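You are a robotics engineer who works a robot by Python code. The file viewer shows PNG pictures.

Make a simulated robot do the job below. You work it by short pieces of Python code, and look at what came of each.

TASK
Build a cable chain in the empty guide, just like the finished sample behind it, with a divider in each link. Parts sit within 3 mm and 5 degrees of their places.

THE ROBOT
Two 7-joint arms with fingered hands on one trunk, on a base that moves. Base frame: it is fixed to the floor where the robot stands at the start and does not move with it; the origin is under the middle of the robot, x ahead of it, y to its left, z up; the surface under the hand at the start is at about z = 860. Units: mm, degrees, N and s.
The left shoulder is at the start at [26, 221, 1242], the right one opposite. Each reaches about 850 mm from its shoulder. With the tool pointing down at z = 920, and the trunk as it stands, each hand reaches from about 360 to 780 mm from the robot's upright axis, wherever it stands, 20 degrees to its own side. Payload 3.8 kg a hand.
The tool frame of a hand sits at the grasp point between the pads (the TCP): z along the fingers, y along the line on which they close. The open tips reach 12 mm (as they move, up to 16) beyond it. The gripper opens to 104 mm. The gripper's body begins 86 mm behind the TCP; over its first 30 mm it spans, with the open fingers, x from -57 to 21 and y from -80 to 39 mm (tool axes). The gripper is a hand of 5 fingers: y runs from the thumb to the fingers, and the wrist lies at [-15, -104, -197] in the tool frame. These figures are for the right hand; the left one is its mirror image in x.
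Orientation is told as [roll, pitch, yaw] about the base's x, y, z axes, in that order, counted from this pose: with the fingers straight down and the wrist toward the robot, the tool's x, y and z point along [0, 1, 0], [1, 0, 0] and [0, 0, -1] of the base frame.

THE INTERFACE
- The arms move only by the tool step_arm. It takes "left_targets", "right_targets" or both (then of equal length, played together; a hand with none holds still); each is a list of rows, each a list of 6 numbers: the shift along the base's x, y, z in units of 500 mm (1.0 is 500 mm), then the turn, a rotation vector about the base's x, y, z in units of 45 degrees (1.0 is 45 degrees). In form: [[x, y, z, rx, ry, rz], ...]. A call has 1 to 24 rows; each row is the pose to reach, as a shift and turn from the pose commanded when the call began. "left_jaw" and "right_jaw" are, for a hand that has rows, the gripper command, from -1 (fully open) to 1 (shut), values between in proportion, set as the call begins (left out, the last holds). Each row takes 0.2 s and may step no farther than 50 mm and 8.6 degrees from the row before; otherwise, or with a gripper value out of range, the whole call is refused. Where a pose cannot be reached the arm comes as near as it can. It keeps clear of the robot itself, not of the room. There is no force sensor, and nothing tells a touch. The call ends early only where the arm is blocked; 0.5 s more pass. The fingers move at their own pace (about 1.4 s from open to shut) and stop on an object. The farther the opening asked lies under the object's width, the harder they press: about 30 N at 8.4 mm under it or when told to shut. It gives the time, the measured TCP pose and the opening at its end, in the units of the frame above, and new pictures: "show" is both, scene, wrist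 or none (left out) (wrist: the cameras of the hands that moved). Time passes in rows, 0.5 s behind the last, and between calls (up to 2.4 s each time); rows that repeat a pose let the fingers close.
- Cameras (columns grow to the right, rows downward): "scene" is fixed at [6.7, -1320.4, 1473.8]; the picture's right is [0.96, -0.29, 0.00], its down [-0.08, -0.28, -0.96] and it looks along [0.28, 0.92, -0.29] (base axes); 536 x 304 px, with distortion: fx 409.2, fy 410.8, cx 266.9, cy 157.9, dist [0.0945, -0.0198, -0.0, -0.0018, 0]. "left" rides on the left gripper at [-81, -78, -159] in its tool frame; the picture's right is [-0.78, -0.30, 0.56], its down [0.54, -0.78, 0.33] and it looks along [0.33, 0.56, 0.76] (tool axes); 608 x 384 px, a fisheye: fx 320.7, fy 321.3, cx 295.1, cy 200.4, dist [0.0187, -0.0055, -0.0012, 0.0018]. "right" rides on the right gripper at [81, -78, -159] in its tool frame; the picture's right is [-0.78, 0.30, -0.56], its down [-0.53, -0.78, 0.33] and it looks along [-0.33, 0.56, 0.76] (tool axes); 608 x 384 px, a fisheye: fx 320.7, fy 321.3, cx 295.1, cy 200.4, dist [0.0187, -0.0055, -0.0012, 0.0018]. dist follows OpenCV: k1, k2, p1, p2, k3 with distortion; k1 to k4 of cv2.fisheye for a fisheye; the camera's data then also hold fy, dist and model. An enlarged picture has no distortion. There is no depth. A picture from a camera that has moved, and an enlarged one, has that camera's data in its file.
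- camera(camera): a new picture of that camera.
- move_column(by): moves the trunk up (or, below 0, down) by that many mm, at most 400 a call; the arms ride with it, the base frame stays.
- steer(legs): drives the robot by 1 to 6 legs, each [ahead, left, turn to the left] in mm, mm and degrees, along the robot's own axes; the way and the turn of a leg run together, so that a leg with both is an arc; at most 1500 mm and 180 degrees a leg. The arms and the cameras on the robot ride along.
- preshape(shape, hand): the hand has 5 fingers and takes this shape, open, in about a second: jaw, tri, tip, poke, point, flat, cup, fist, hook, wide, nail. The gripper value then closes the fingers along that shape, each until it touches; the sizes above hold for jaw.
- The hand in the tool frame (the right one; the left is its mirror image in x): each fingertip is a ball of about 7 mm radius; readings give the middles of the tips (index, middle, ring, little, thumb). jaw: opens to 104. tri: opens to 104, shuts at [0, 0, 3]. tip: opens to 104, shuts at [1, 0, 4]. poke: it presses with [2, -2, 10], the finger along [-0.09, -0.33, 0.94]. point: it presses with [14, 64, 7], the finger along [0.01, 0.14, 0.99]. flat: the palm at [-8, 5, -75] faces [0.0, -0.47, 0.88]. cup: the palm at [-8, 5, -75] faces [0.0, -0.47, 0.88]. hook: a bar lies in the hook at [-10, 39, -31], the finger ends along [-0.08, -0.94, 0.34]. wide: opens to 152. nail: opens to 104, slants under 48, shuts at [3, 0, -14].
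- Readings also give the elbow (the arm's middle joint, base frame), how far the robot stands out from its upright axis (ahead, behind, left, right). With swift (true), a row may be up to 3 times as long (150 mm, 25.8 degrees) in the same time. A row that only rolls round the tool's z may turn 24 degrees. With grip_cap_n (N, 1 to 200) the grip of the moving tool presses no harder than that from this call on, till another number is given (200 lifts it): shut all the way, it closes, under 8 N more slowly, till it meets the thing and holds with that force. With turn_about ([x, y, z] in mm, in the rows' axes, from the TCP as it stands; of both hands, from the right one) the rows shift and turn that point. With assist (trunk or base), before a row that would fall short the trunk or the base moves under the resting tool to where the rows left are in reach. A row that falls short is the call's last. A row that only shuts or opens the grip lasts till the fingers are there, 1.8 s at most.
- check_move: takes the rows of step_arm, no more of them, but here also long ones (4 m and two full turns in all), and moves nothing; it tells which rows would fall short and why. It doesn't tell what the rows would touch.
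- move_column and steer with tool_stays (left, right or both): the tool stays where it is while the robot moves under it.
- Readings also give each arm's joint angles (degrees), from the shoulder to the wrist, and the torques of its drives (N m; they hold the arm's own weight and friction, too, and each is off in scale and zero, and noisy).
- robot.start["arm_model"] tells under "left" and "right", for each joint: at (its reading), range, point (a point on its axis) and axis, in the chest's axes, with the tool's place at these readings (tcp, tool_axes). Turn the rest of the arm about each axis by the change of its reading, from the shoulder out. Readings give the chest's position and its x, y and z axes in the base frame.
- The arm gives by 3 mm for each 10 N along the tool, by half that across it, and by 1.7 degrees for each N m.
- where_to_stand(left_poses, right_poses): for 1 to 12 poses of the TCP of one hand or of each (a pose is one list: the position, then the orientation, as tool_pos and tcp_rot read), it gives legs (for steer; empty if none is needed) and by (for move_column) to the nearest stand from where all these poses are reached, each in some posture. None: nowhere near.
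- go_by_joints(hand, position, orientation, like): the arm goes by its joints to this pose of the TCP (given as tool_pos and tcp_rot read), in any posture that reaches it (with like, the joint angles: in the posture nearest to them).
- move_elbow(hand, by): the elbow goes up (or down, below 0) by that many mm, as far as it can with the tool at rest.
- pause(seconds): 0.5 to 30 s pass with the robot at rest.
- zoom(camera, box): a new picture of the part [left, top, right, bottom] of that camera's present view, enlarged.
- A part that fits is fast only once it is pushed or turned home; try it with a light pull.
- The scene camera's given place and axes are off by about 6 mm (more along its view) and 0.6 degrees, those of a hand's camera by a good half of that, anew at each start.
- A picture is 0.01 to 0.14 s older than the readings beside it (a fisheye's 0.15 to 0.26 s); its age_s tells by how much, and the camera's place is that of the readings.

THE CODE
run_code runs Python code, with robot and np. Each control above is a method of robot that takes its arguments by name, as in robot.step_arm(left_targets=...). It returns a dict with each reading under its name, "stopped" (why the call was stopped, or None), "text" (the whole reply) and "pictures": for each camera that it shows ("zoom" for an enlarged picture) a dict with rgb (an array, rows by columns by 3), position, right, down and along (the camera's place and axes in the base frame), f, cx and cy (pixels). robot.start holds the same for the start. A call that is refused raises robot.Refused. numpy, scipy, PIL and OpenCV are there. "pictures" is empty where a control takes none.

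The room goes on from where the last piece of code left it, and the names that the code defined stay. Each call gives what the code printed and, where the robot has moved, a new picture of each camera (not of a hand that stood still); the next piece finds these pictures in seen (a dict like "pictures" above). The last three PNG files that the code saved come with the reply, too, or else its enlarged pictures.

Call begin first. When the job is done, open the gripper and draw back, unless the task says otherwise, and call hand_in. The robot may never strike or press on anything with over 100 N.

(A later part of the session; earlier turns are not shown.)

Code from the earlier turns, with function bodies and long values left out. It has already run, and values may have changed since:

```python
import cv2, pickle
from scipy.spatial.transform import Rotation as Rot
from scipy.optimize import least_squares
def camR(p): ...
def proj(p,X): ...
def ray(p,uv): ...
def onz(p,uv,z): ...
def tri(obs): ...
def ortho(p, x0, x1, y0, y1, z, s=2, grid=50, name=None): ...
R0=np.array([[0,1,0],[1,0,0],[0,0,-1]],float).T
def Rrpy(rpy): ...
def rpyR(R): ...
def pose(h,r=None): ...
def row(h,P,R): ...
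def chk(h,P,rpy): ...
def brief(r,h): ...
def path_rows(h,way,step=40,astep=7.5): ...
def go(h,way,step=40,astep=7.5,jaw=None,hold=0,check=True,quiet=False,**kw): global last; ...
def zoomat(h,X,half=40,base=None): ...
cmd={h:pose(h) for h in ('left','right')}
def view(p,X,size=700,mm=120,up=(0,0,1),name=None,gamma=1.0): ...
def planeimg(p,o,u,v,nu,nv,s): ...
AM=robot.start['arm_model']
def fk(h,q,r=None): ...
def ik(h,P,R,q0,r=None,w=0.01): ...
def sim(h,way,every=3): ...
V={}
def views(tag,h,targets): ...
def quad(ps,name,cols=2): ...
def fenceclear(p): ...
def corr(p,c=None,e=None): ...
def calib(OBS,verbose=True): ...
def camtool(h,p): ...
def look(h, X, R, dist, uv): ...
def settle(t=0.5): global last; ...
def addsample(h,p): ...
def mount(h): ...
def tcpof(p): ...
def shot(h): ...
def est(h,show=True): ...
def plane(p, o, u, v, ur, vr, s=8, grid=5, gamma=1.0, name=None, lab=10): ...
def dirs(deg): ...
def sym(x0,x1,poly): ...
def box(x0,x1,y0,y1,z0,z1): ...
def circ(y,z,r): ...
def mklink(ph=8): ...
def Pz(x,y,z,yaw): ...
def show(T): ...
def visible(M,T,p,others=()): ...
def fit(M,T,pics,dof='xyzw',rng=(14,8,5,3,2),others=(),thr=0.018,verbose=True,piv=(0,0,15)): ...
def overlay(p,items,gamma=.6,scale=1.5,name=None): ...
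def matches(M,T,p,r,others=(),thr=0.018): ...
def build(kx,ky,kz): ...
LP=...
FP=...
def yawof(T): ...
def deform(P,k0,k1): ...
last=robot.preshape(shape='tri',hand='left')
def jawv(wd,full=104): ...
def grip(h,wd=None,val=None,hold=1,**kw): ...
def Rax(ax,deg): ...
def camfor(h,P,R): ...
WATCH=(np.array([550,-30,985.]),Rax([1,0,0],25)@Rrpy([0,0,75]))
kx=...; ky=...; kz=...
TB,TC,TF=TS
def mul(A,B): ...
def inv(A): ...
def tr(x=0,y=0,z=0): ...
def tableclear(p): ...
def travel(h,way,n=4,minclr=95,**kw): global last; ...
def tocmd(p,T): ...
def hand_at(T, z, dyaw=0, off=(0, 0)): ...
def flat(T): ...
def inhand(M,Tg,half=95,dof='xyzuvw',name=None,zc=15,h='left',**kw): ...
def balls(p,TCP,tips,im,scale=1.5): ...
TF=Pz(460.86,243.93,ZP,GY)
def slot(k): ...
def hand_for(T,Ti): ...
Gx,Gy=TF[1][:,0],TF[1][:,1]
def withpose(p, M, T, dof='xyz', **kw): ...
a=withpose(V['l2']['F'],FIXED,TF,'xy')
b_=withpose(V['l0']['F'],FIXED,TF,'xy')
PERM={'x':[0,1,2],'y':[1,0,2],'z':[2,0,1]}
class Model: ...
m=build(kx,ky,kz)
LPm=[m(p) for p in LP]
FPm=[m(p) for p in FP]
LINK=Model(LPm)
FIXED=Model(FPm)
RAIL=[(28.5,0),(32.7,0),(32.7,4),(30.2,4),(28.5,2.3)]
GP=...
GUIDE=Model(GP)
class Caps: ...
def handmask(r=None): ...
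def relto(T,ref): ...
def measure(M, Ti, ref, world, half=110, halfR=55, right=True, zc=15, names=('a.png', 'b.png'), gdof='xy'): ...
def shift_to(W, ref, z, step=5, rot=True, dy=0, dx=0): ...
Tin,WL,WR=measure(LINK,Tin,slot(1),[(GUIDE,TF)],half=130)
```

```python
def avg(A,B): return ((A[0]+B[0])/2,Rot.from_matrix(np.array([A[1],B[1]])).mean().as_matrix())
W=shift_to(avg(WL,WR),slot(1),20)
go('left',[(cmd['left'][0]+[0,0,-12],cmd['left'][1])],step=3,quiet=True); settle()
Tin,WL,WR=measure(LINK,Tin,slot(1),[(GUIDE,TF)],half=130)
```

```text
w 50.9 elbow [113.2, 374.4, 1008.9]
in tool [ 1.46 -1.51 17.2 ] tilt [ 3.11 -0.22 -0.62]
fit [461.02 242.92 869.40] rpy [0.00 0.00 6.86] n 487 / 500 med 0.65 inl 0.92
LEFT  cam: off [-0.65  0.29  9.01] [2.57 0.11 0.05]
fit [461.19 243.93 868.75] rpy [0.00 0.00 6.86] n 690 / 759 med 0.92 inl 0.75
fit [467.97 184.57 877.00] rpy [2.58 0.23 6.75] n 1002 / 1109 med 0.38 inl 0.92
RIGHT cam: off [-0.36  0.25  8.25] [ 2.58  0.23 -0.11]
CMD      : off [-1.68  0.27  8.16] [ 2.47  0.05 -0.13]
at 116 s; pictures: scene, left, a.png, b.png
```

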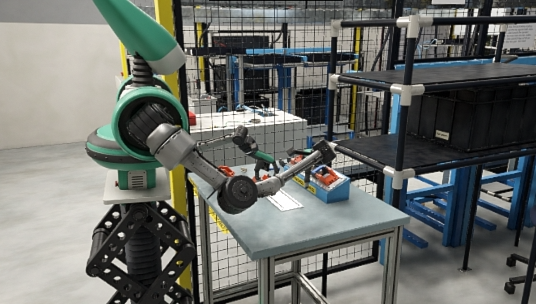

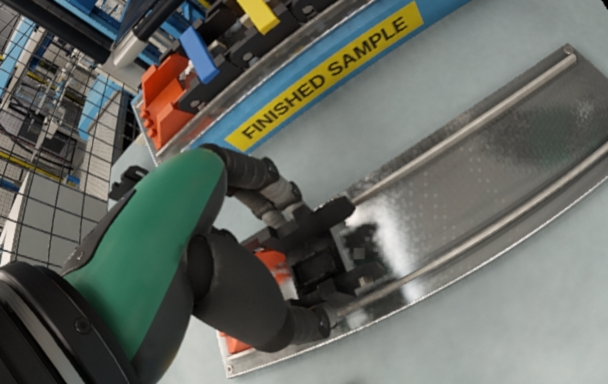

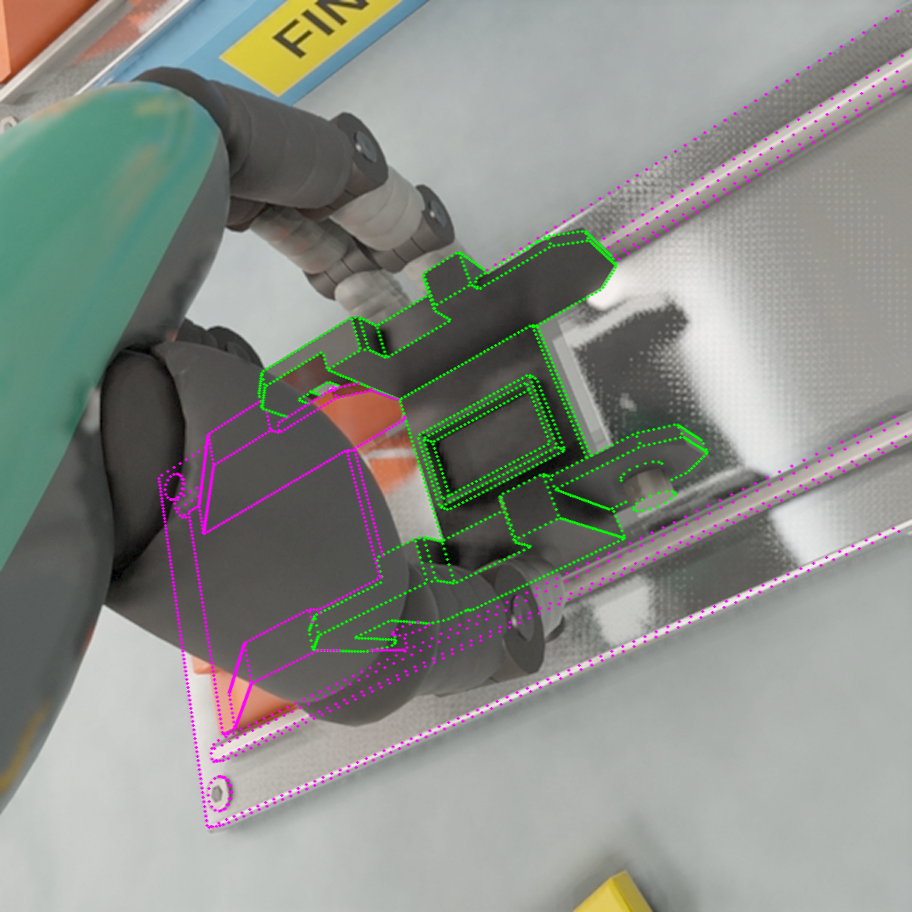

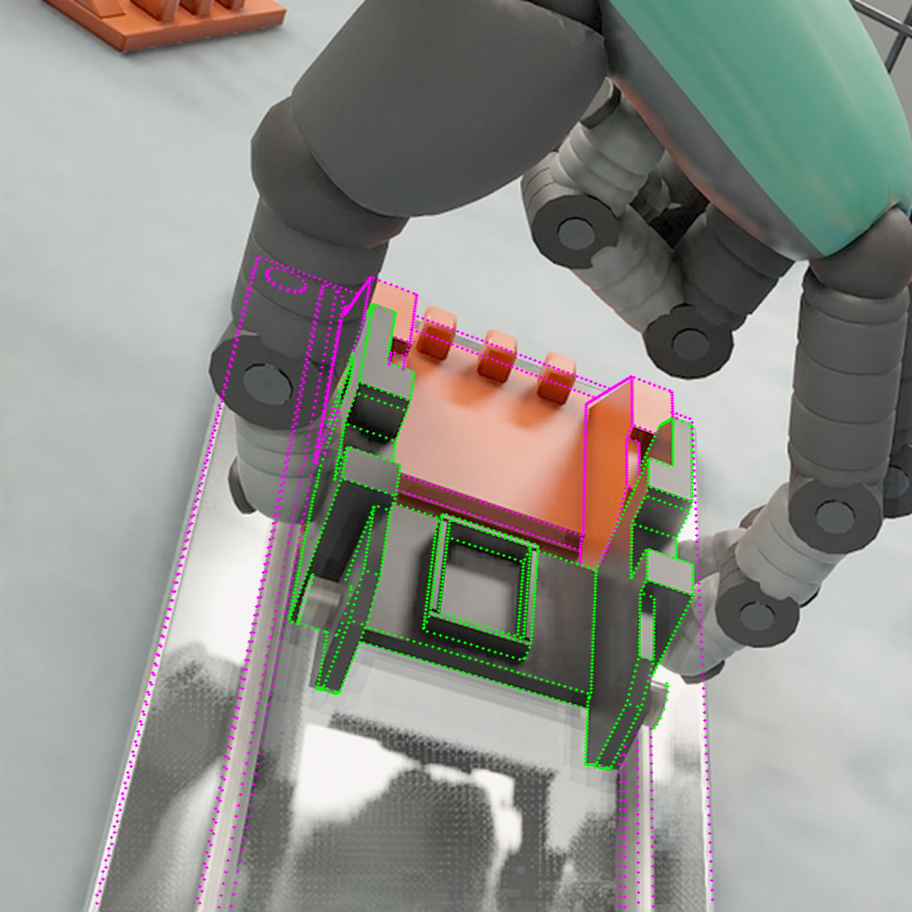

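```python
go('left',[(cmd['left'][0]+Gx*0.3+[0,0,-9.3],cmd['left'][1])],step=2,quiet=True); settle()
Tin,WL,WR=measure(LINK,Tin,slot(1),[(GUIDE,TF)],half=130)
```

```text
in tool [ 1.31 -1.49 16.72] tilt [ 2.47 -0.06 -0.69]
fit [460.62 244.04 869.40] rpy [0.00 0.00 6.86] n 474 / 489 med 0.73 inl 0.87
LEFT  cam: off [-0.81  0.26  0.73] [ 1.86  0.32 -0.05]
fit [461.61 243.93 868.26] rpy [0.00 0.00 6.86] n 735 / 802 med 0.80 inl 0.73
fit [467.99 184.57 869.19] rpy [2.03 0.07 6.64] n 945 / 1052 med 0.38 inl 0.91
RIGHT cam: off [-0.76  0.3   0.93] [ 2.03  0.06 -0.22]
CMD      : off [-1.36  0.13 -0.66] [ 1.83  0.2  -0.19]
at 118 s; pictures: scene, left, a.png, b.png
```

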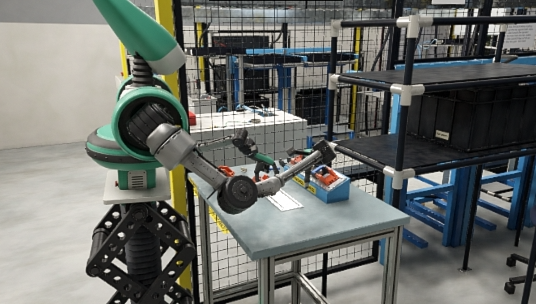

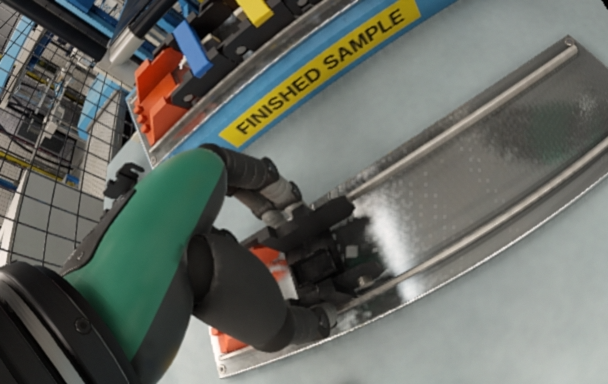

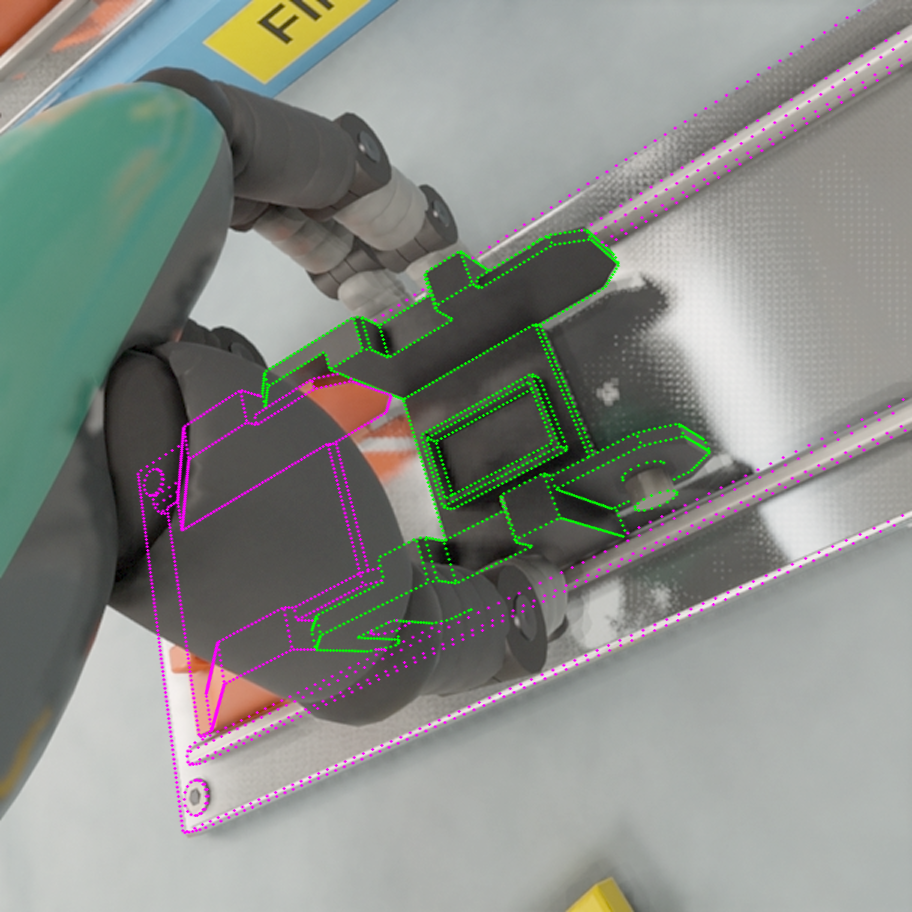

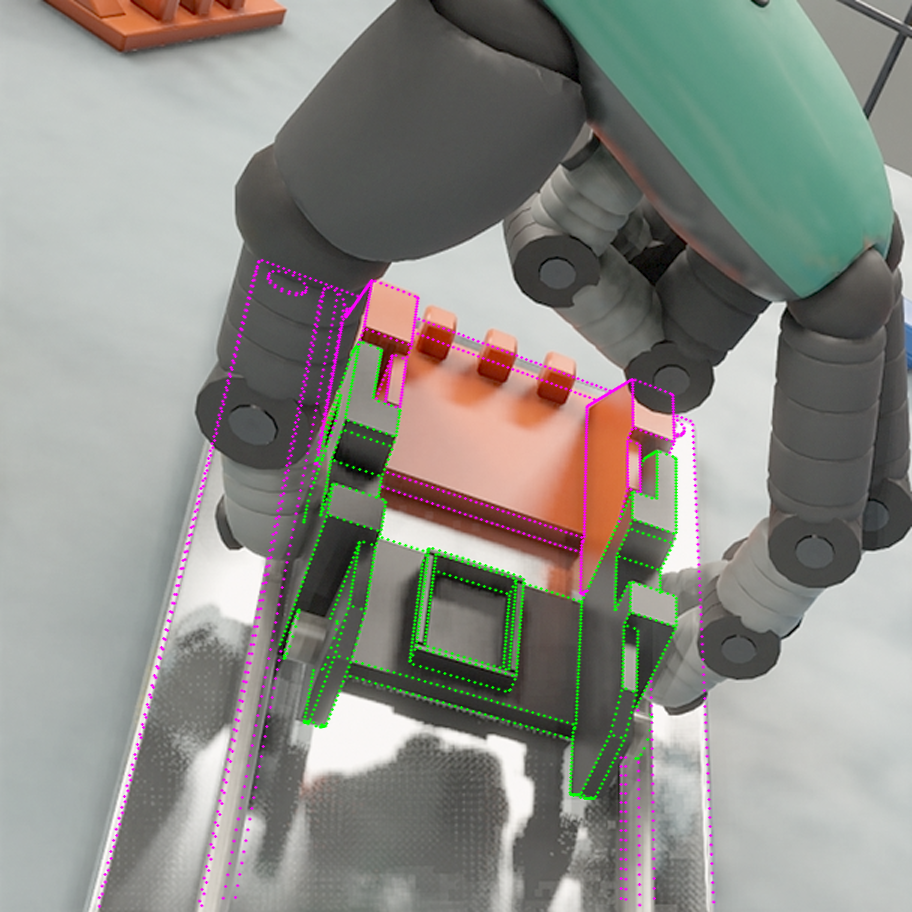

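```python
t0=np.array(last['left_joint torques'])
go('left',[(cmd['left'][0]+Gx*0.4+[0,0,-2.5],cmd['left'][1])],step=1,quiet=True); settle()
print(np.array(last['left_joint torques'])-t0,last['left_fingertips'])
Tin,WL,WR=measure(LINK,Tin,slot(1),[(GUIDE,TF)],half=130)
```

```text
[-0.83 -0.08 -0.3  -1.25 -0.12 -0.11 -0.02] [[-8.2, 32.3, 4.0], [9.1, 31.7, 2.1], [24.7, -4.0, -65.8], [37.3, -6.8, -71.6], [0.4, -35.3, 3.6]]
in tool [ 0.7  -1.69 16.33] tilt [ 0.28  0.03 -0.63]
fit [459.58 243.69 869.40] rpy [0.00 0.00 6.86] n 439 / 460 med 0.61 inl 0.90
LEFT  cam: off [-0.85  0.32  0.44] [-0.28  0.28  0.09]
fit [461.47 243.93 868.37] rpy [0.00 0.00 6.86] n 713 / 793 med 0.83 inl 0.74
fit [468.06 184.56 867.93] rpy [-0.40 0.04 6.64] n 921 / 1027 med 0.46 inl 0.89
RIGHT cam: off [-0.56  0.26 -0.44] [-0.4   0.04 -0.22]
CMD      : off [-1.16 -0.48 -2.76] [-0.36  0.28 -0.12]
at 120 s; pictures: scene, a.png, b.png
```

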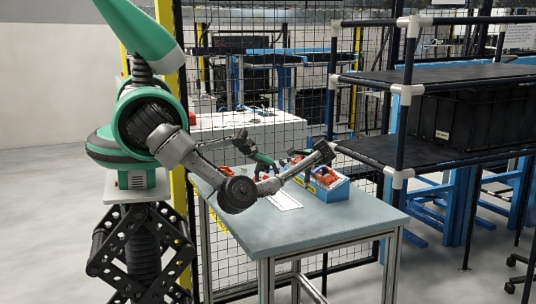

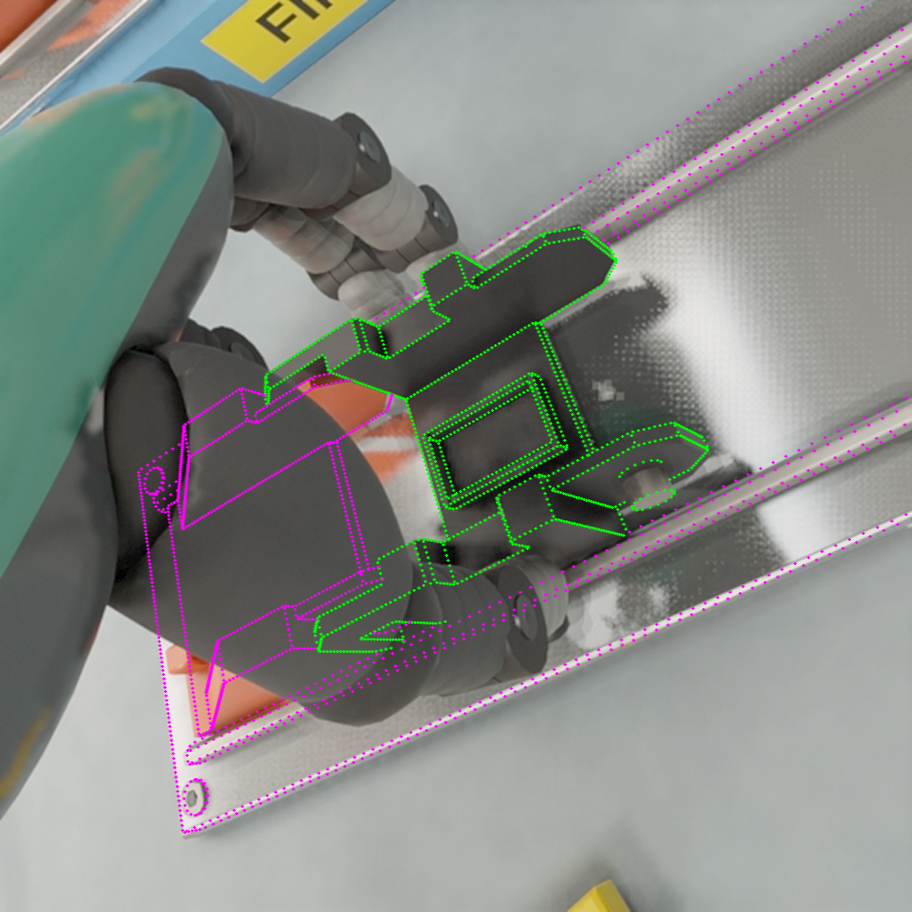

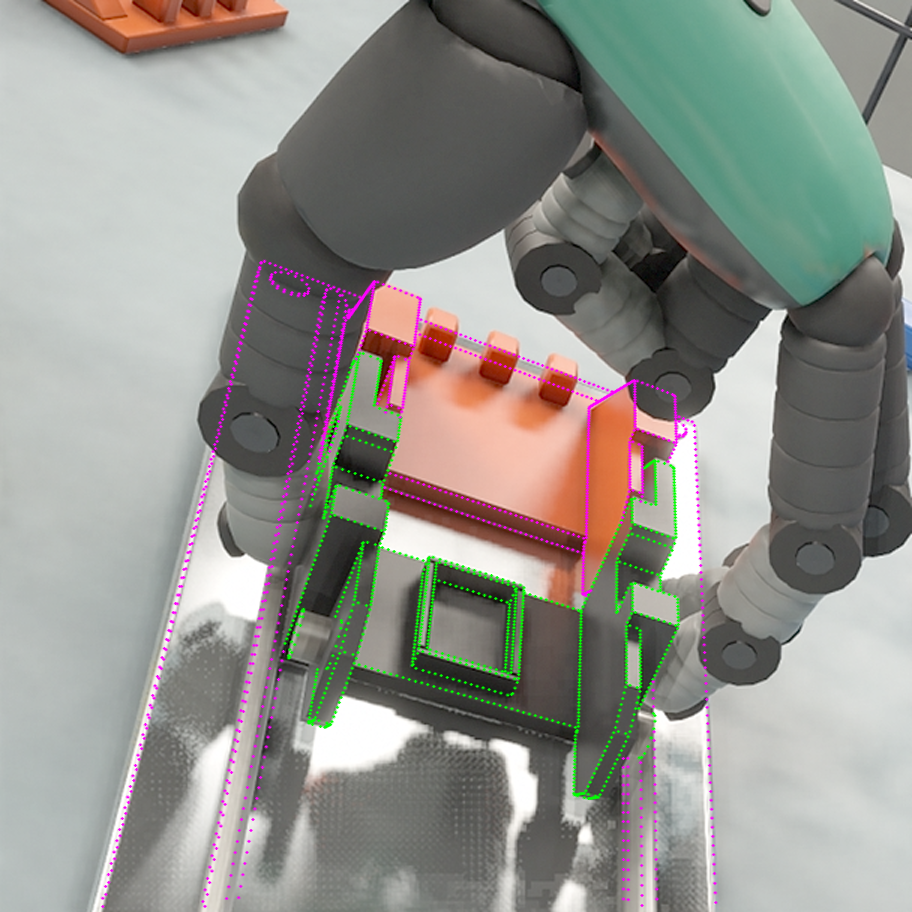

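```python
def dz(d,step=1,h='left'): go(h,[(cmd[h][0]+[0,0,d],cmd[h][1])],step=step,quiet=True); settle()
dz(-2); print(np.array(last['left_joint torques'])-t0)
Tin,WL,WR=measure(LINK,Tin,slot(1),[(GUIDE,TF)],half=130)
dz(7.5); print(np.array(last['left_joint torques'])-t0)
Tin,WL,WR=measure(LINK,Tin,slot(1),[(GUIDE,TF)],half=130)
```

```text
[-2.2   0.17 -1.08 -2.26  0.11 -0.23  0.  ]
in tool [ 0.59 -1.84 15.98] tilt [ 0.32  0.19 -0.54]
fit [460.39 243.52 869.40] rpy [0.00 0.00 6.86] n 448 / 477 med 0.71 inl 0.87
LEFT  cam: off [-0.52 -0.   -0.67] [-0.29  0.36  0.1 ]
fit [461.47 243.93 868.73] rpy [0.00 0.00 6.86] n 699 / 784 med 0.87 inl 0.74
fit [468.14 184.27 868.30] rpy [-0.43 0.10 6.70] n 909 / 1021 med 0.43 inl 0.89
RIGHT cam: off [-0.5  -0.03 -0.42] [-0.43  0.1  -0.16]
CMD      : off [-1.3  -0.59 -4.41] [-0.32  0.45 -0.03]
[ 2.07 -0.32  0.94  0.75 -0.38  0.55  0.09]
in tool [-0.25 -1.89 16.97] tilt [-2.79  0.23 -0.39]
fit [460.44 243.57 869.40] rpy [0.00 0.00 6.86] n 463 / 479 med 0.69 inl 0.89
LEFT  cam: off [-0.69 -0.28  2.87] [-3.37  0.56  0.25]
fit [461.36 243.93 868.58] rpy [0.00 0.00 6.86] n 709 / 799 med 0.91 inl 0.75
fit [468.41 183.94 870.31] rpy [-3.66 0.24 6.78] n 974 / 1099 med 0.44 inl 0.89
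RIGHT cam: off [-0.17 -0.41  1.72] [-3.66  0.25 -0.07]
CMD      : off [-1.35 -1.44  2.12] [-3.43  0.47  0.12]
at 123 s; pictures: scene, left, a.png, b.png
```

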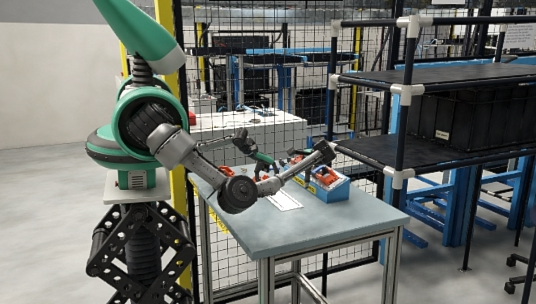

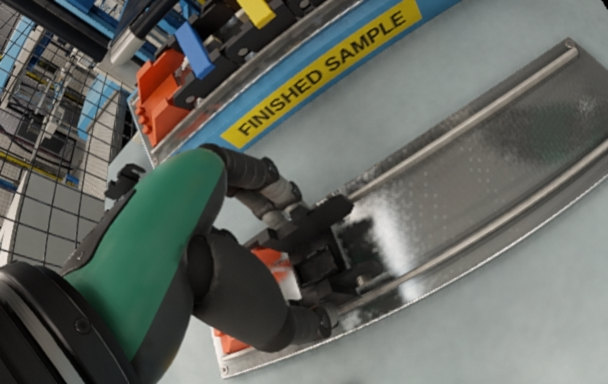

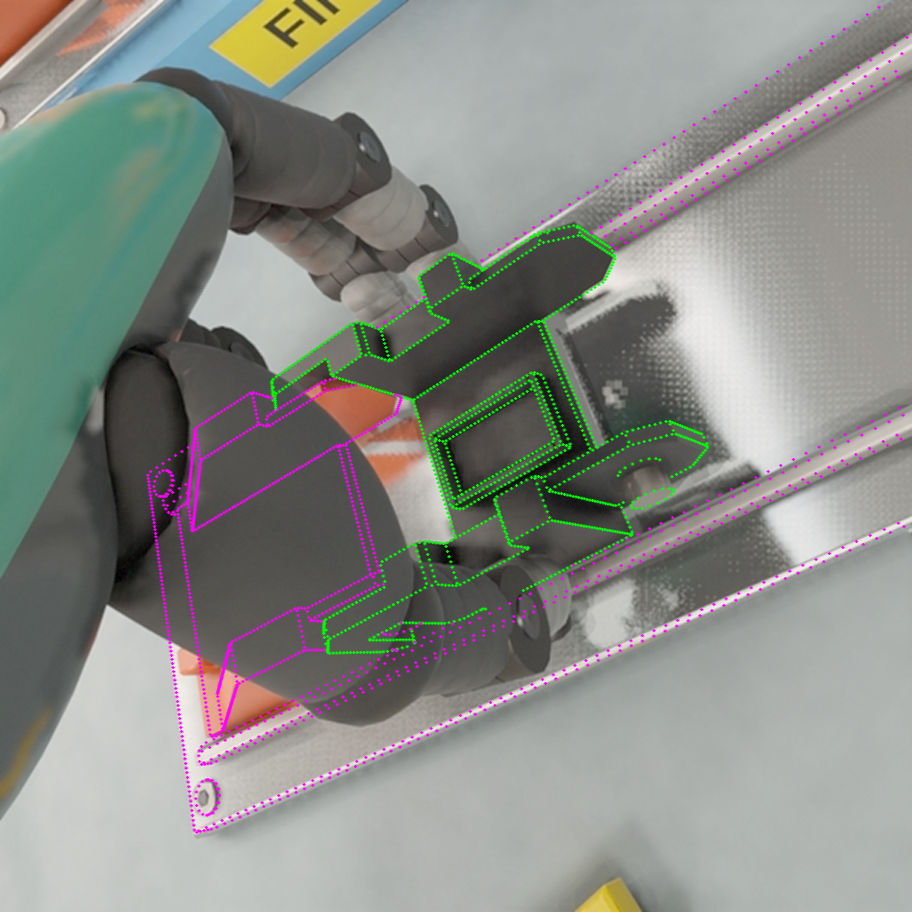

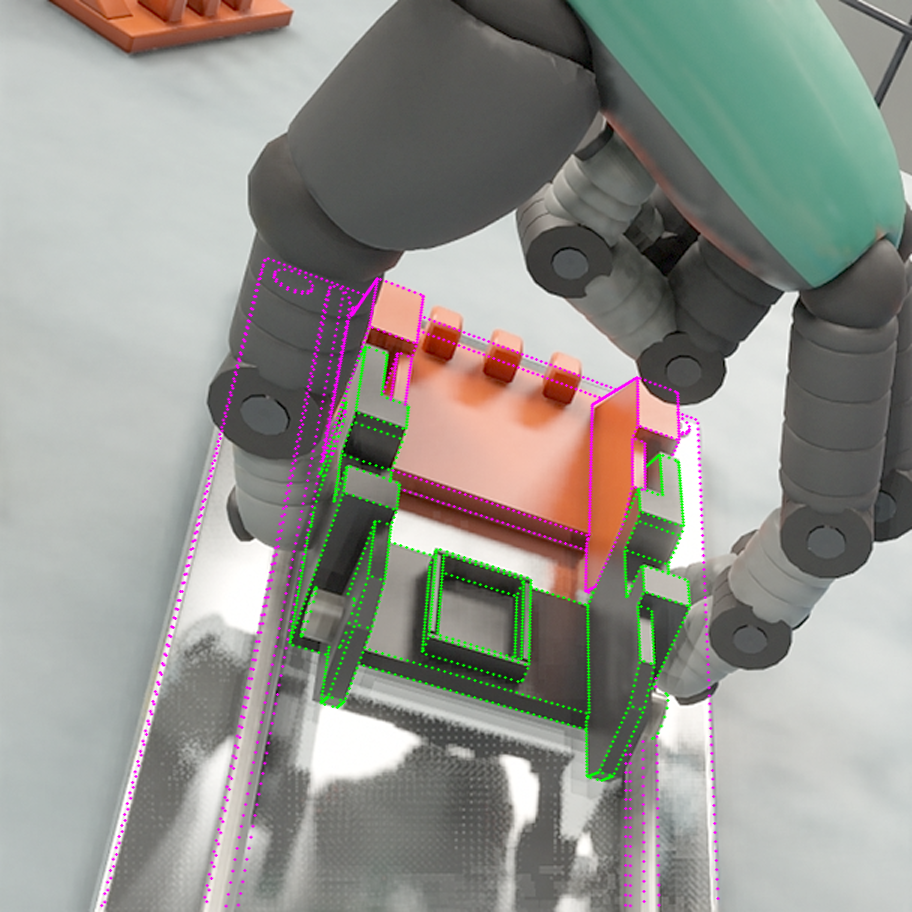

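```python
dz(-4.5); dz(1.5)
grip('left',72,grip_cap_n=200)
dz(60,step=15)
b=shot('left'); z=zoomat('left',slot(.6)[0]+[0,0,15],110,b)
def checkpart(z,M,T,world,dof='xyzuvw',name='a.png'):
    hm=(handmask(),cmd['left'])
    Tg=fit(world[0][0],world[0][1],[z],'xyz',others=[(M,T),hm]+world[1:]); D=mul(world[0][1],inv(Tg))
    ww=[(m_,mul(inv(D),t_)) for m_,t_ in world]
    W=fit(M,mul(inv(D),T),[z],dof,others=[hm]+ww); print('off',*relto(mul(D,W),T))
    overlay(z,[(M,W)]+ww,name=name); return mul(D,W)
K1=checkpart(z,LINK,slot(1),[(GUIDE,TF)])
```

```text
w 72.5 [[-8.0, 41.5, 4.2], [8.4, 43.0, 3.6], [24.5, -6.7, -54.5], [36.2, -7.5, -62.3], [0.8, -44.7, 3.1]]
fit [461.01 242.96 869.03] rpy [0.00 0.00 6.86] n 617 / 652 med 0.54 inl 0.91
fit [468.10 183.14 868.53] rpy [-0.48 -0.16 6.86] n 924 / 1101 med 0.31 inl 0.91
off [-0.11 -0.24 -0.49] [-0.48 -0.16  0.  ]
at 130 s; pictures: scene, left, a.png
```

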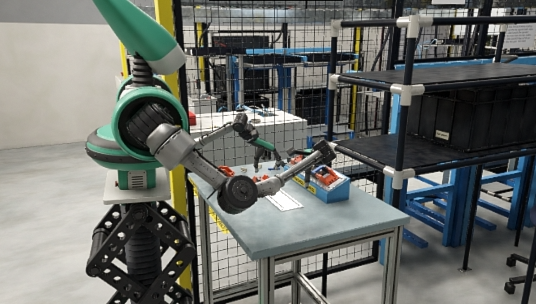

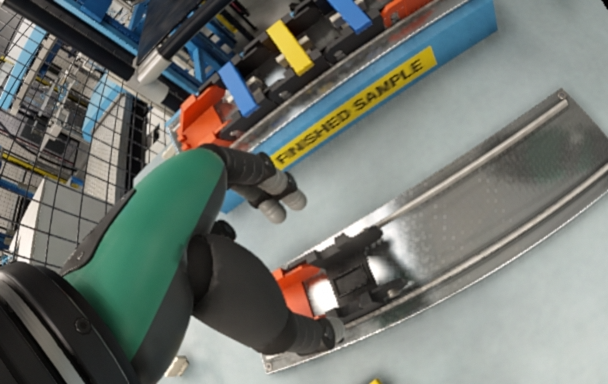

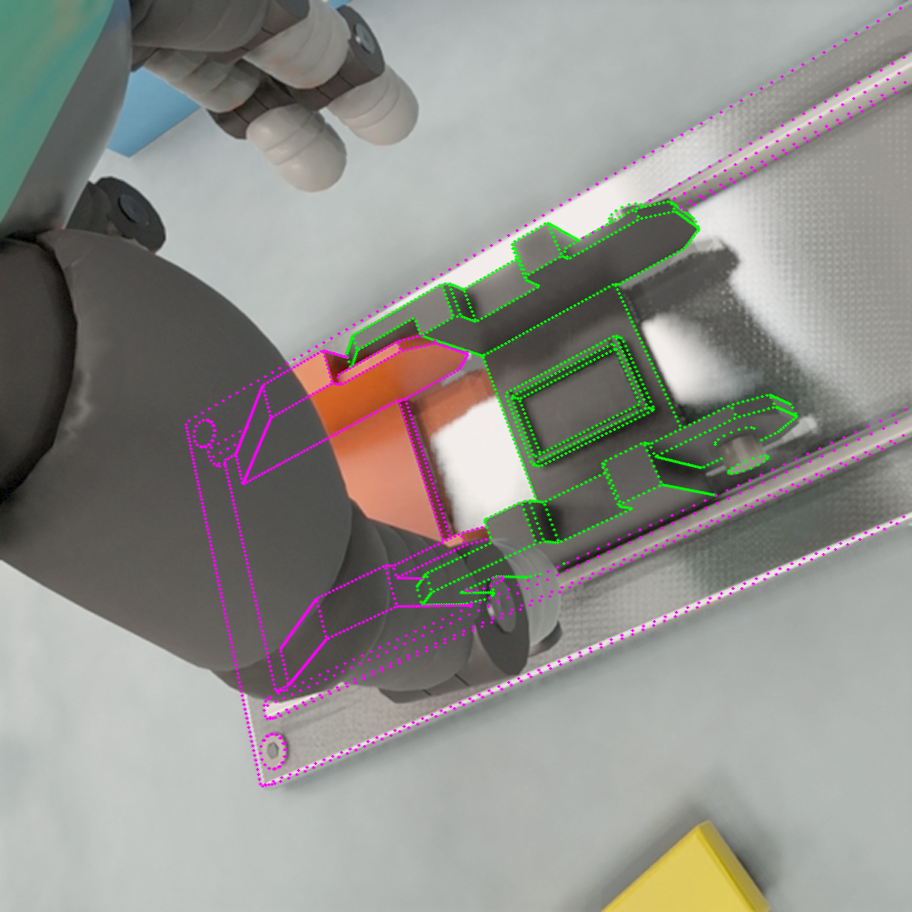

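```python
def manifold(h,P,R,q0,r=None,zs=range(940,1260,30)):
    rg=np.array(AM[h]['range']); out=[]
    for ze in zs:
        def f(q):
            p,Rr,J,_=fk(h,q,r); return np.r_[p-P,3*Rot.from_matrix(Rr@R.T).as_rotvec(degrees=True),.3*(J[3][2]-ze)]
        s=least_squares(f,np.clip(q0,rg[:,0]+1,rg[:,1]-1),bounds=(rg[:,0],rg[:,1]),max_nfev=80)
        if np.linalg.norm(s.fun)<1:
            J=fk(h,s.x,r)[2]; print('   ze',ze,'q',s.x.round(),'elb',J[3].round(),'clr %.0f %.0f'%(fenceclear(J[3]),tableclear(J[3])))
for zz in (881,930):
    print('B yaw -179',zz); manifold('left',np.array([285.6,254.9,zz]),Rrpy([0,0,-179]),[60,50,-70,110,100,-100,-130])
for zz in (887,935):
    print('slot2 yaw -173',zz); manifold('left',slot(2)[0]*[1,1,0]+[0,0,zz],Rrpy([0,0,-173]),[70,35,-70,70,100,-110,-130])
    print('slot3 yaw -173',zz); manifold('left',slot(3)[0]*[1,1,0]+[0,0,zz],Rrpy([0,0,-173]),[70,35,-70,70,100,-110,-130])
```

```text
B yaw -179 881
   ze 1120 q [  43.   59.  -60.  111.   91. -110. -129.] elb [ 147.  459. 1120.] clr 61 229
   ze 1150 q [  56.   62.  -75.  111.   96. -103. -129.] elb [ 160.  466. 1150.] clr 54 256
   ze 1180 q [  71.   63.  -92.  111.  101.  -97. -130.] elb [ 173.  467. 1180.] clr 53 285
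   ze 1210 q [  86.   62. -109.  111.  106.  -91. -132.] elb [ 187.  464. 1210.] clr 57 315
   ze 1240 q [  98.   58. -124.  111.  111.  -85. -134.] elb [ 201.  457. 1240.] clr 68 345
B yaw -179 930
   ze 1150 q [  53.   63.  -64.  115.   99. -111. -125.] elb [ 153.  469. 1150.] clr 51 257
   ze 1180 q [  67.   65.  -80.  115.  103. -105. -127.] elb [ 162.  473. 1180.] clr 47 286
   ze 1210 q [  83.   65.  -98.  115.  107. -100. -128.] elb [ 172.  474. 1210.] clr 46 315
   ze 1240 q [  97.   63. -114.  115.  112.  -94. -130.] elb [ 181.  470. 1240.] clr 51 345
slot2 yaw -173 887
   ze 1120 q [  66.   15.  -64.   51.   83. -115. -137.] elb [ 289.  270. 1120.] clr 274 225
   ze 1150 q [  74.   17.  -83.   51.   99. -108. -137.] elb [ 299.  279. 1150.] clr 271 255
   ze 1180 q [  82.   17. -100.   51.  114. -101. -139.] elb [ 307.  279. 1180.] clr 275 285
   ze 1210 q [  90.   15. -117.   51.  129.  -95. -143.] elb [ 314.  269. 1210.] clr 287 315
   ze 1240 q [  97.    9. -137.   51.  148.  -90. -149.] elb [ 318.  246. 1240.] clr 309 345
slot3 yaw -173 887
   ze 1150 q [  74.    5.  -80.   39.   96. -108. -137.] elb [ 305.  218. 1150.] clr 329 255
   ze 1180 q [  82.    5. -104.   39.  119. -101. -140.] elb [ 313.  217. 1180.] clr 333 285
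   ze 1210 q [  91.    1. -129.   39.  143.  -95. -145.] elb [ 317.  202. 1210.] clr 348 315
slot2 yaw -173 935
   ze 1150 q [  73.   19.  -72.   57.   95. -115. -132.] elb [ 297.  289. 1152.] clr 261 257
   ze 1180 q [  80.   20.  -87.   57.  107. -109. -133.] elb [ 303.  294. 1180.] clr 260 285
   ze 1210 q [  88.   20. -102.   57.  119. -103. -136.] elb [ 309.  292. 1210.] clr 265 315
   ze 1240 q [  96.   17. -118.   57.  132.  -97. -140.] elb [ 313.  281. 1240.] clr 276 345
slot3 yaw -173 935
   ze 1150 q [  74.    8.  -70.   46.   91. -115. -132.] elb [ 305.  232. 1153.] clr 316 258
   ze 1180 q [  81.    9.  -87.   46.  107. -109. -133.] elb [ 312.  237. 1180.] clr 315 285
   ze 1210 q [  89.    8. -105.   46.  123. -103. -136.] elb [ 317.  234. 1210.] clr 320 315
   ze 1240 q [  96.    5. -124.   46.  141.  -97. -141.] elb [ 319.  220. 1240.] clr 333 345
at 130 s; pictures: none, as the robot has not moved
```

```python
def fake(dzc=0,dx=0,dy=0):
    r=dict(last); r['chest position']=list(np.array(last['chest position'])+[dx,dy,dzc]); return r
for dzc in (80,130):
  for zz in (881,930):
    print('trunk',dzc,'B yaw 0',zz); manifold('left',np.array([285.6,254.9,zz]),Rrpy([0,0,0.8]),[-10,40,10,135,30,-80,20],fake(dzc),range(1020,1260,40))
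for zz in (881,930):
    print('base right 80; B yaw -179',zz); manifold('left',np.array([285.6,254.9,zz]),Rrpy([0,0,-179]),[60,50,-70,110,100,-100,-130],fake(0,0,-80))
    print('base back 100; B yaw 0',zz); manifold('left',np.array([285.6,254.9,zz]),Rrpy([0,0,0.8]),[-10,40,10,135,30,-80,20],fake(0,-100,0),range(980,1160,40))
```

```text
trunk 80 B yaw 0 881
   ze 1100 q [-41.  17.   5. 135.   9. -55.  12.] elb [-145.  310. 1100.] clr 319 406
   ze 1140 q [-42.  39.  -1. 135.   5. -52.  37.] elb [-112.  406. 1140.] clr 236 392
   ze 1180 q [-40.  56.  -7. 135.   2. -51.  56.] elb [ -66.  461. 1180.] clr 171 381
   ze 1220 q [-33.  71. -17. 135.  -2. -51.  73.] elb [ -13.  494. 1220.] clr 111 380
trunk 80 B yaw 0 930
   ze 1100 q [-40.  17.   8. 143.  12. -63.  11.] elb [-144.  311. 1100.] clr 318 406
   ze 1140 q [-43.  37.   6. 143.  11. -60.  31.] elb [-121.  399. 1140.] clr 248 400
   ze 1180 q [-45.  52.   4. 143.   9. -57.  47.] elb [ -87.  452. 1180.] clr 195 397
   ze 1220 q [-47.  65.   3. 143.   7. -55.  61.] elb [ -48.  486. 1220.] clr 147 400
trunk 130 B yaw 0 881
   ze 1140 q [-39.  13.   4. 126.   8. -47.   7.] elb [-142.  288. 1140.] clr 332 428
   ze 1180 q [-38.  39.  -7. 126.   0. -46.  40.] elb [-102.  403. 1180.] clr 229 411
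   ze 1220 q [-31.  58. -20. 126.  -5. -46.  64.] elb [ -44.  462. 1220.] clr 151 399
trunk 130 B yaw 0 930
   ze 1140 q [-40.   9.   7. 135.  10. -56.   2.] elb [-148.  270. 1140.] clr 349 434
   ze 1180 q [-42.  35.   0. 135.   6. -52.  31.] elb [-121.  388. 1180.] clr 254 427
   ze 1220 q [-40.  52.  -5. 135.   2. -51.  52.] elb [ -78.  450. 1220.] clr 186 420
base right 80; B yaw -179 881
   ze 1120 q [  27.   65.  -40.  108.   86. -115. -142.] elb [ 103.  397. 1121.] clr 123 244
   ze 1150 q [  40.   69.  -56.  108.   91. -109. -142.] elb [ 114.  406. 1150.] clr 114 267
   ze 1180 q [  59.   72.  -78.  108.   96. -103. -142.] elb [ 126.  410. 1180.] clr 110 293
   ze 1210 q [  81.   72. -104.  108.  101.  -97. -143.] elb [ 140.  410. 1210.] clr 110 320
   ze 1240 q [ 100.   69. -126.  108.  106.  -91. -145.] elb [ 154.  405. 1240.] clr 115 347
base back 100; B yaw 0 881
   ze 980 q [-14.  25.   2. 132.  16. -76.  16.] elb [-124.  345.  980.] clr 280 336
   ze 1020 q [-14.  41.  -3. 132.  20. -72.  31.] elb [-110.  410. 1020.] clr 233 329
   ze 1060 q [-12.  53.  -9. 132.  23. -68.  42.] elb [ -93.  451. 1060.] clr 200 326
   ze 1100 q [ -8.  63. -16. 132.  25. -64.  51.] elb [ -72.  478. 1100.] clr 172 329
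   ze 1140 q [  2.  73. -28. 132.  25. -60.  61.] elb [ -50.  495. 1140.] clr 147 338
base right 80; B yaw -179 930
   ze 1180 q [  51.   74.  -63.  112.   98. -111. -139.] elb [ 115.  414. 1180.] clr 106 296
   ze 1210 q [  75.   75.  -89.  112.  103. -105. -140.] elb [ 123.  416. 1210.] clr 104 323
   ze 1240 q [ 100.   74. -117.  112.  107. -100. -142.] elb [ 133.  414. 1240.] clr 106 350
base back 100; B yaw 0 930
   ze 980 q [ -9.  26.   4. 137.  19. -86.  17.] elb [-102.  352.  980.] clr 259 314
   ze 1020 q [-10.  41.   0. 137.  25. -81.  30.] elb [ -95.  413. 1020.] clr 218 314
   ze 1060 q [ -9.  52.  -3. 137.  29. -76.  39.] elb [ -84.  451. 1060.] clr 192 319
   ze 1100 q [ -8.  62.  -7. 137.  31. -71.  48.] elb [ -72.  478. 1100.] clr 172 329
   ze 1140 q [ -3.  72. -14. 137.  33. -67.  55.] elb [ -57.  496. 1140.] clr 154 343
at 130 s; pictures: none, as the robot has not moved
```

```python
WATCH2=(WATCH[0]+[5,-110,0],WATCH[1])
travel('right',[WATCH2])
def column(by,**kw):
    global last
    before={h:pose(h) for h in cmd}
    r=robot.move_column(by=by,**kw); last=r; print('column',r['stopped']); settle()
    for h in cmd:
        d=pose(h)[0]-before[h][0]; print(h,'moved',d,last[h+'_elbow'],last[h+'_tcp_rot'])
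    print(last['chest position'],last['chest axes'],last['trunk travel left (down, up)'])
    for h in cmd:
        a=pose(h); b_=tcpof(shot(h)); cmd[h]=avg(a,b_)
column(130)
grip('left',80)
way=[([380,230,1000],[0,0,3]),([300,250,960],[0,0,.8]),hand_at(TB,70,180),hand_at(TB,17.5,180)]
print(robot.check_move(left_targets=[row('left',np.array(P),Rrpy(R) if np.shape(R)==(3,) else R) for P,R in way])['text'])
sim('left',way,2)
```

```text
right t=131.2 pos [553.2, -139.9, 983.7] rot [7.0, -24.1, 73.6] w 103.6 q [44.7, 29.7, -23.5, 71.4, 95.4, -79.4, -61.1] stopped None
   err [-1.8  0.1 -1.3] [0.04 0.1  0.12] elbow [218.5, -354.6, 1066.0] clr 876 184
column None
left moved [ -1.9   1.6 129.2] [113.1, 337.0, 1124.5] [-0.5, 0.3, 7.6]
right moved [  3.2  -0.5 131. ] [219.3, -323.9, 1195.3] [7.0, -24.1, 73.6]
[-28.7, 1.0, 1374.6] [[1.0, 0.0, -0.0008], [0.0, 1.0, 0.0], [0.0008, 0.0, 1.0]] [-445.0, 12.0]
w 80.9 [[-8.2, 47.3, 4.1], [9.5, 47.2, 4.0], [24.5, -6.7, -54.5], [35.4, -9.0, -61.9], [-0.2, -48.1, 3.0]]
every row is in reach
left fingertips at the last pose, as now bent (base frame): [[332.0, 247.0, 877.0], [332.0, 264.0, 877.0], [278.0, 279.0, 936.0], [276.0, 290.0, 943.0], [237.0, 254.0, 878.0]]
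[ 447.  195. 1057.] [-0.  0.  6.] e0.0 q [ 10.  29. -19. 122.  12. -88.  35.] elb [  83.  353. 1122.] clr 168 wr [ 342.  199. 1254.] clr 362
[ 402.  218. 1019.] [-0.  0.  4.] e0.0 q [ -5.  34. -14. 128.  13. -79.  34.] elb [  20.  380. 1128.] clr 159 wr [ 297.  226. 1216.] clr 318
[353. 237. 987.] [0. 0. 2.] e0.0 q [-20.  38.  -8. 133.  12. -70.  34.] elb [ -42.  399. 1147.] clr 182 wr [ 248.  248. 1184.] clr 282
[300. 250. 960.] [0. 0. 1.] e0.0 q [-37.  40.  -2. 136.   9. -59.  35.] elb [-100.  408. 1177.] clr 225 wr [ 195.  264. 1157.] clr 257
[286. 255. 907.] [0. 0. 1.] e0.0 q [-39.  37.  -5. 129.   4. -50.  35.] elb [-115.  395. 1174.] clr 244 wr [ 181.  268. 1104.] clr 252
[286. 255. 881.] [0. 0. 1.] e0.0 q [-38.  35.  -7. 124.   2. -47.  35.] elb [-113.  387. 1167.] clr 247 wr [ 181.  268. 1078.] clr 252
at 135 s; pictures: scene, right, left
```

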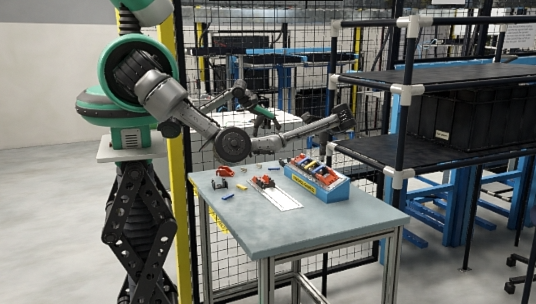

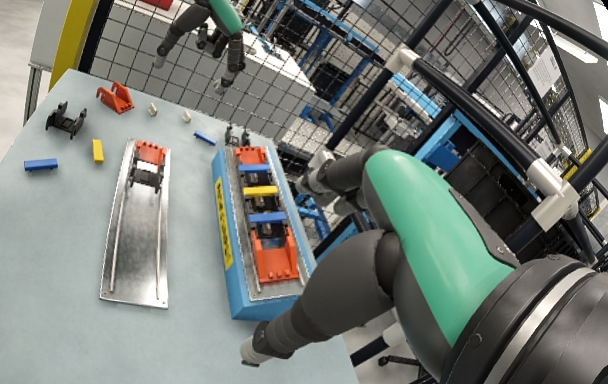

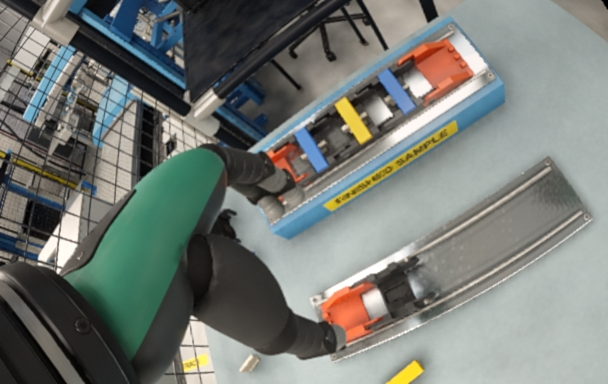

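```python
def locate(M,T,half=75,zc=15,name='a.png',rng=(14,8,5,3,2),dof='xyw'):
    b=shot('left'); z=zoomat('left',T[0]+[0,0,zc],half,b); hm=[(handmask(),tcpof(z))]
    T1=fit(M,T,[z],dof,others=hm,rng=rng); Tc=flat(tocmd(z,T1)); print('cmd frame',show(Tc))
    overlay(z,[(M,T1)],name=name); return T1,Tc,z
travel('left',way[:3],step=30)
T1,Tc,z=locate(LINK,TB)
```

```text
left t=139.2 pos [286.5, 255.1, 932.9] rot [-0.2, 0.1, 0.8] w 80.9 q [-40.3, 39.2, -2.0, 133.3, 7.1, -53.6, 35.3] stopped None
   err [ 0.91  0.24 -0.4 ] [-0.2   0.1  -0.02] elbow [-113.5, 402.9, 1182.2] clr 239 421
fit [284.63 253.59 863.30] rpy [0.00 0.00 -179.24] n 1136 / 1278 med 0.33 inl 0.96
cmd frame [284.69 254.51 862.29] rpy [0.00 0.00 -179.10]
at 139 s; pictures: scene, left, a.png
```

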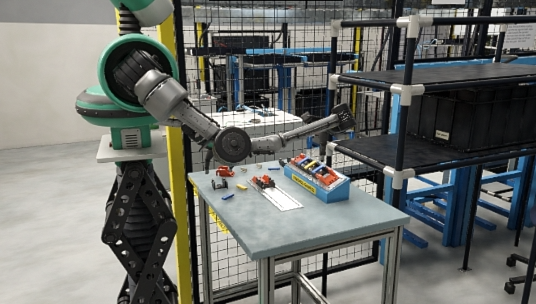

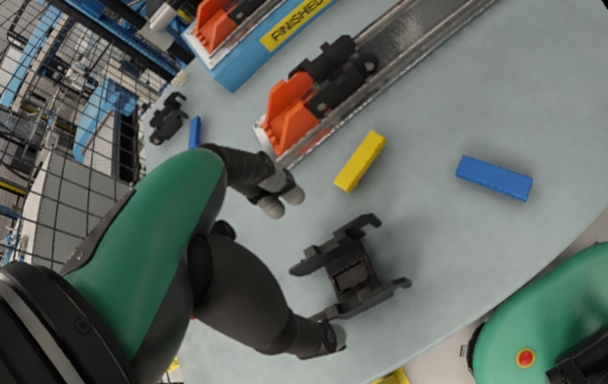

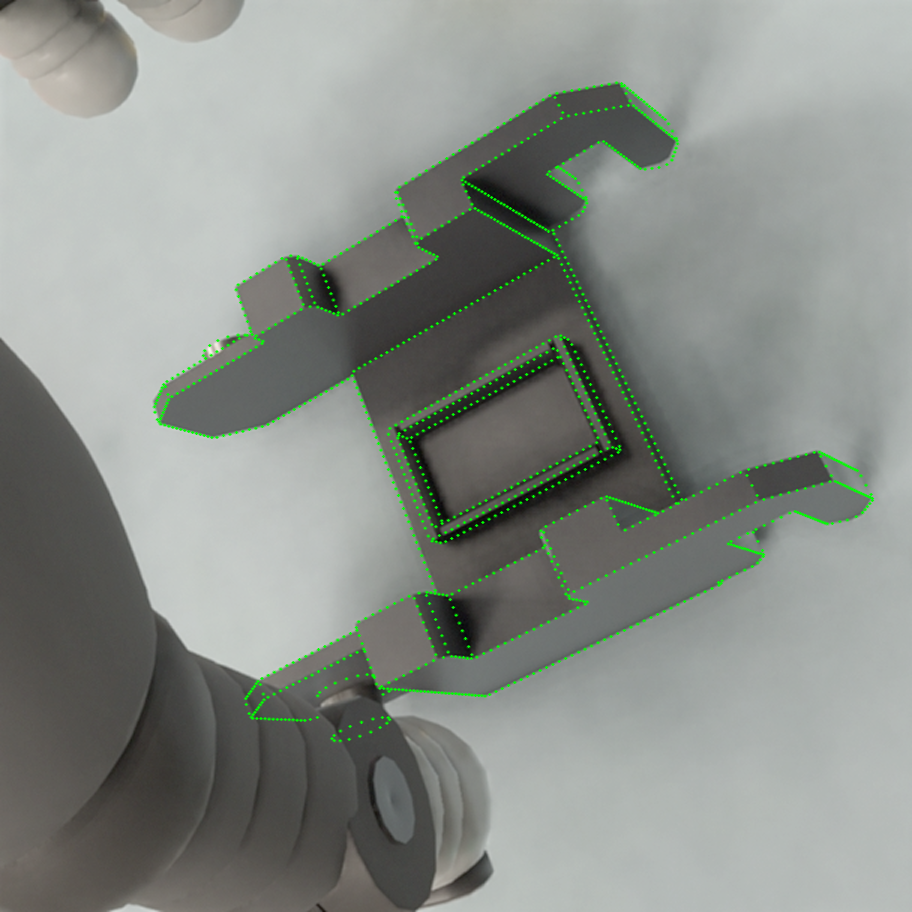

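```python
def pick(M,Tc,zg,dyaw,wpre,cap=8,ty=-1.3,half=95,zc=15,off=(0,0),lift=25):
    H=hand_at(Tc,zg,dyaw,off); H=(H[0]-H[1]@[0,ty,0],H[1])
    want=mul(inv(H),Tc)
    travel('left',[(H[0]+[0,0,25],H[1]),H],step=15)
    Ti,z,W=inhand(M,want,half=half,zc=zc,others=[(handmask(),cmd['left'])])
    d=Ti[0]-want[0]; d[2]=np.clip(d[2]*.5,-1,1); print('corr',d)
    assert np.abs(d).max()<4
    P,R=cmd['left']; go('left',[(P+R@d,R)],quiet=True); Ti=mul(tr(*-d),Ti)
    grip('left',wpre); grip('left',val=1,grip_cap_n=cap,hold=3)
    dz(5,step=2.5); Ti,z,W=inhand(M,Ti,half=half,zc=zc,others=[(handmask(),cmd['left'])])
    dz(lift,step=8); Ti,z,W=inhand(M,Ti,half=half,zc=zc,name='a.png',others=[(handmask(),cmd['left'])]); print('w',last['left_gripper_width'])
    return Ti
def inhand(M,Tg,half=95,dof='xyzuvw',name=None,zc=15,h='left',**kw):
    b=shot(h); W=mul(tcpof(b),Tg); z=zoomat(h,mul(W,tr(0,0,zc))[0],half,b)
    kw['others']=[(handmask(),tcpof(z))]
    W=fit(M,mul(tcpof(z),Tg),[z],dof,**kw); Ti=mul(inv(tcpof(z)),W)
    A=R0@Ti[1]; yw=np.degrees(np.arctan2(A[1,0],A[0,0])); 
    print('in tool',Ti[0],'yaw %.2f'%yw,'tilt',Rot.from_matrix(Rax([0,0,1],-yw)@A).as_rotvec(degrees=True)[:2])
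    if name: overlay(z,[(M,W)],name=name)
    return Ti,z,W
Tc[0][2]=862.8
Tin=pick(LINK,Tc,17.5,180,62)
```

```text
left t=141.0 pos [285.2, 254.4, 881.1] rot [-0.2, 0.2, 0.8] w 80.9 q [-37.6, 35.6, -6.7, 124.0, 2.9, -46.7, 34.8] stopped None
   err [-0.79 -0.14  0.8 ] [-0.2  0.2 -0.1] elbow [-114.5, 386.9, 1166.6] clr 248 413
fit [285.17 256.01 863.05] rpy [0.35 0.05 -179.18] n 923 / 1095 med 0.31 inl 0.95
in tool [ 0.18 -0.69 19.42] yaw -179.93 tilt [0.04 0.04]
corr [0.18 0.61 0.96]
w 62.4 [[-8.3, 38.4, 4.2], [9.2, 38.3, 3.6], [24.5, -6.7, -54.5], [36.2, -8.3, -62.2], [-0.6, -38.5, 3.0]]
w 50.7 [[-8.2, 32.5, 3.9], [8.9, 31.9, 4.4], [25.2, -6.3, -64.3], [36.0, -6.4, -70.4], [-0.5, -35.3, 2.6]]
fit [283.90 253.57 868.46] rpy [0.65 -0.13 -179.30] n 883 / 1049 med 0.32 inl 0.96
in tool [-0.13 -1.66 18.05] yaw 179.97 tilt [0.44 0.  ]
fit [285.84 252.52 892.23] rpy [0.58 -0.10 -179.27] n 911 / 1051 med 0.33 inl 0.96
in tool [-0.13 -1.67 18.07] yaw 179.98 tilt [0.4  0.01]
w 50.7
at 148 s; pictures: scene, left, a.png
```

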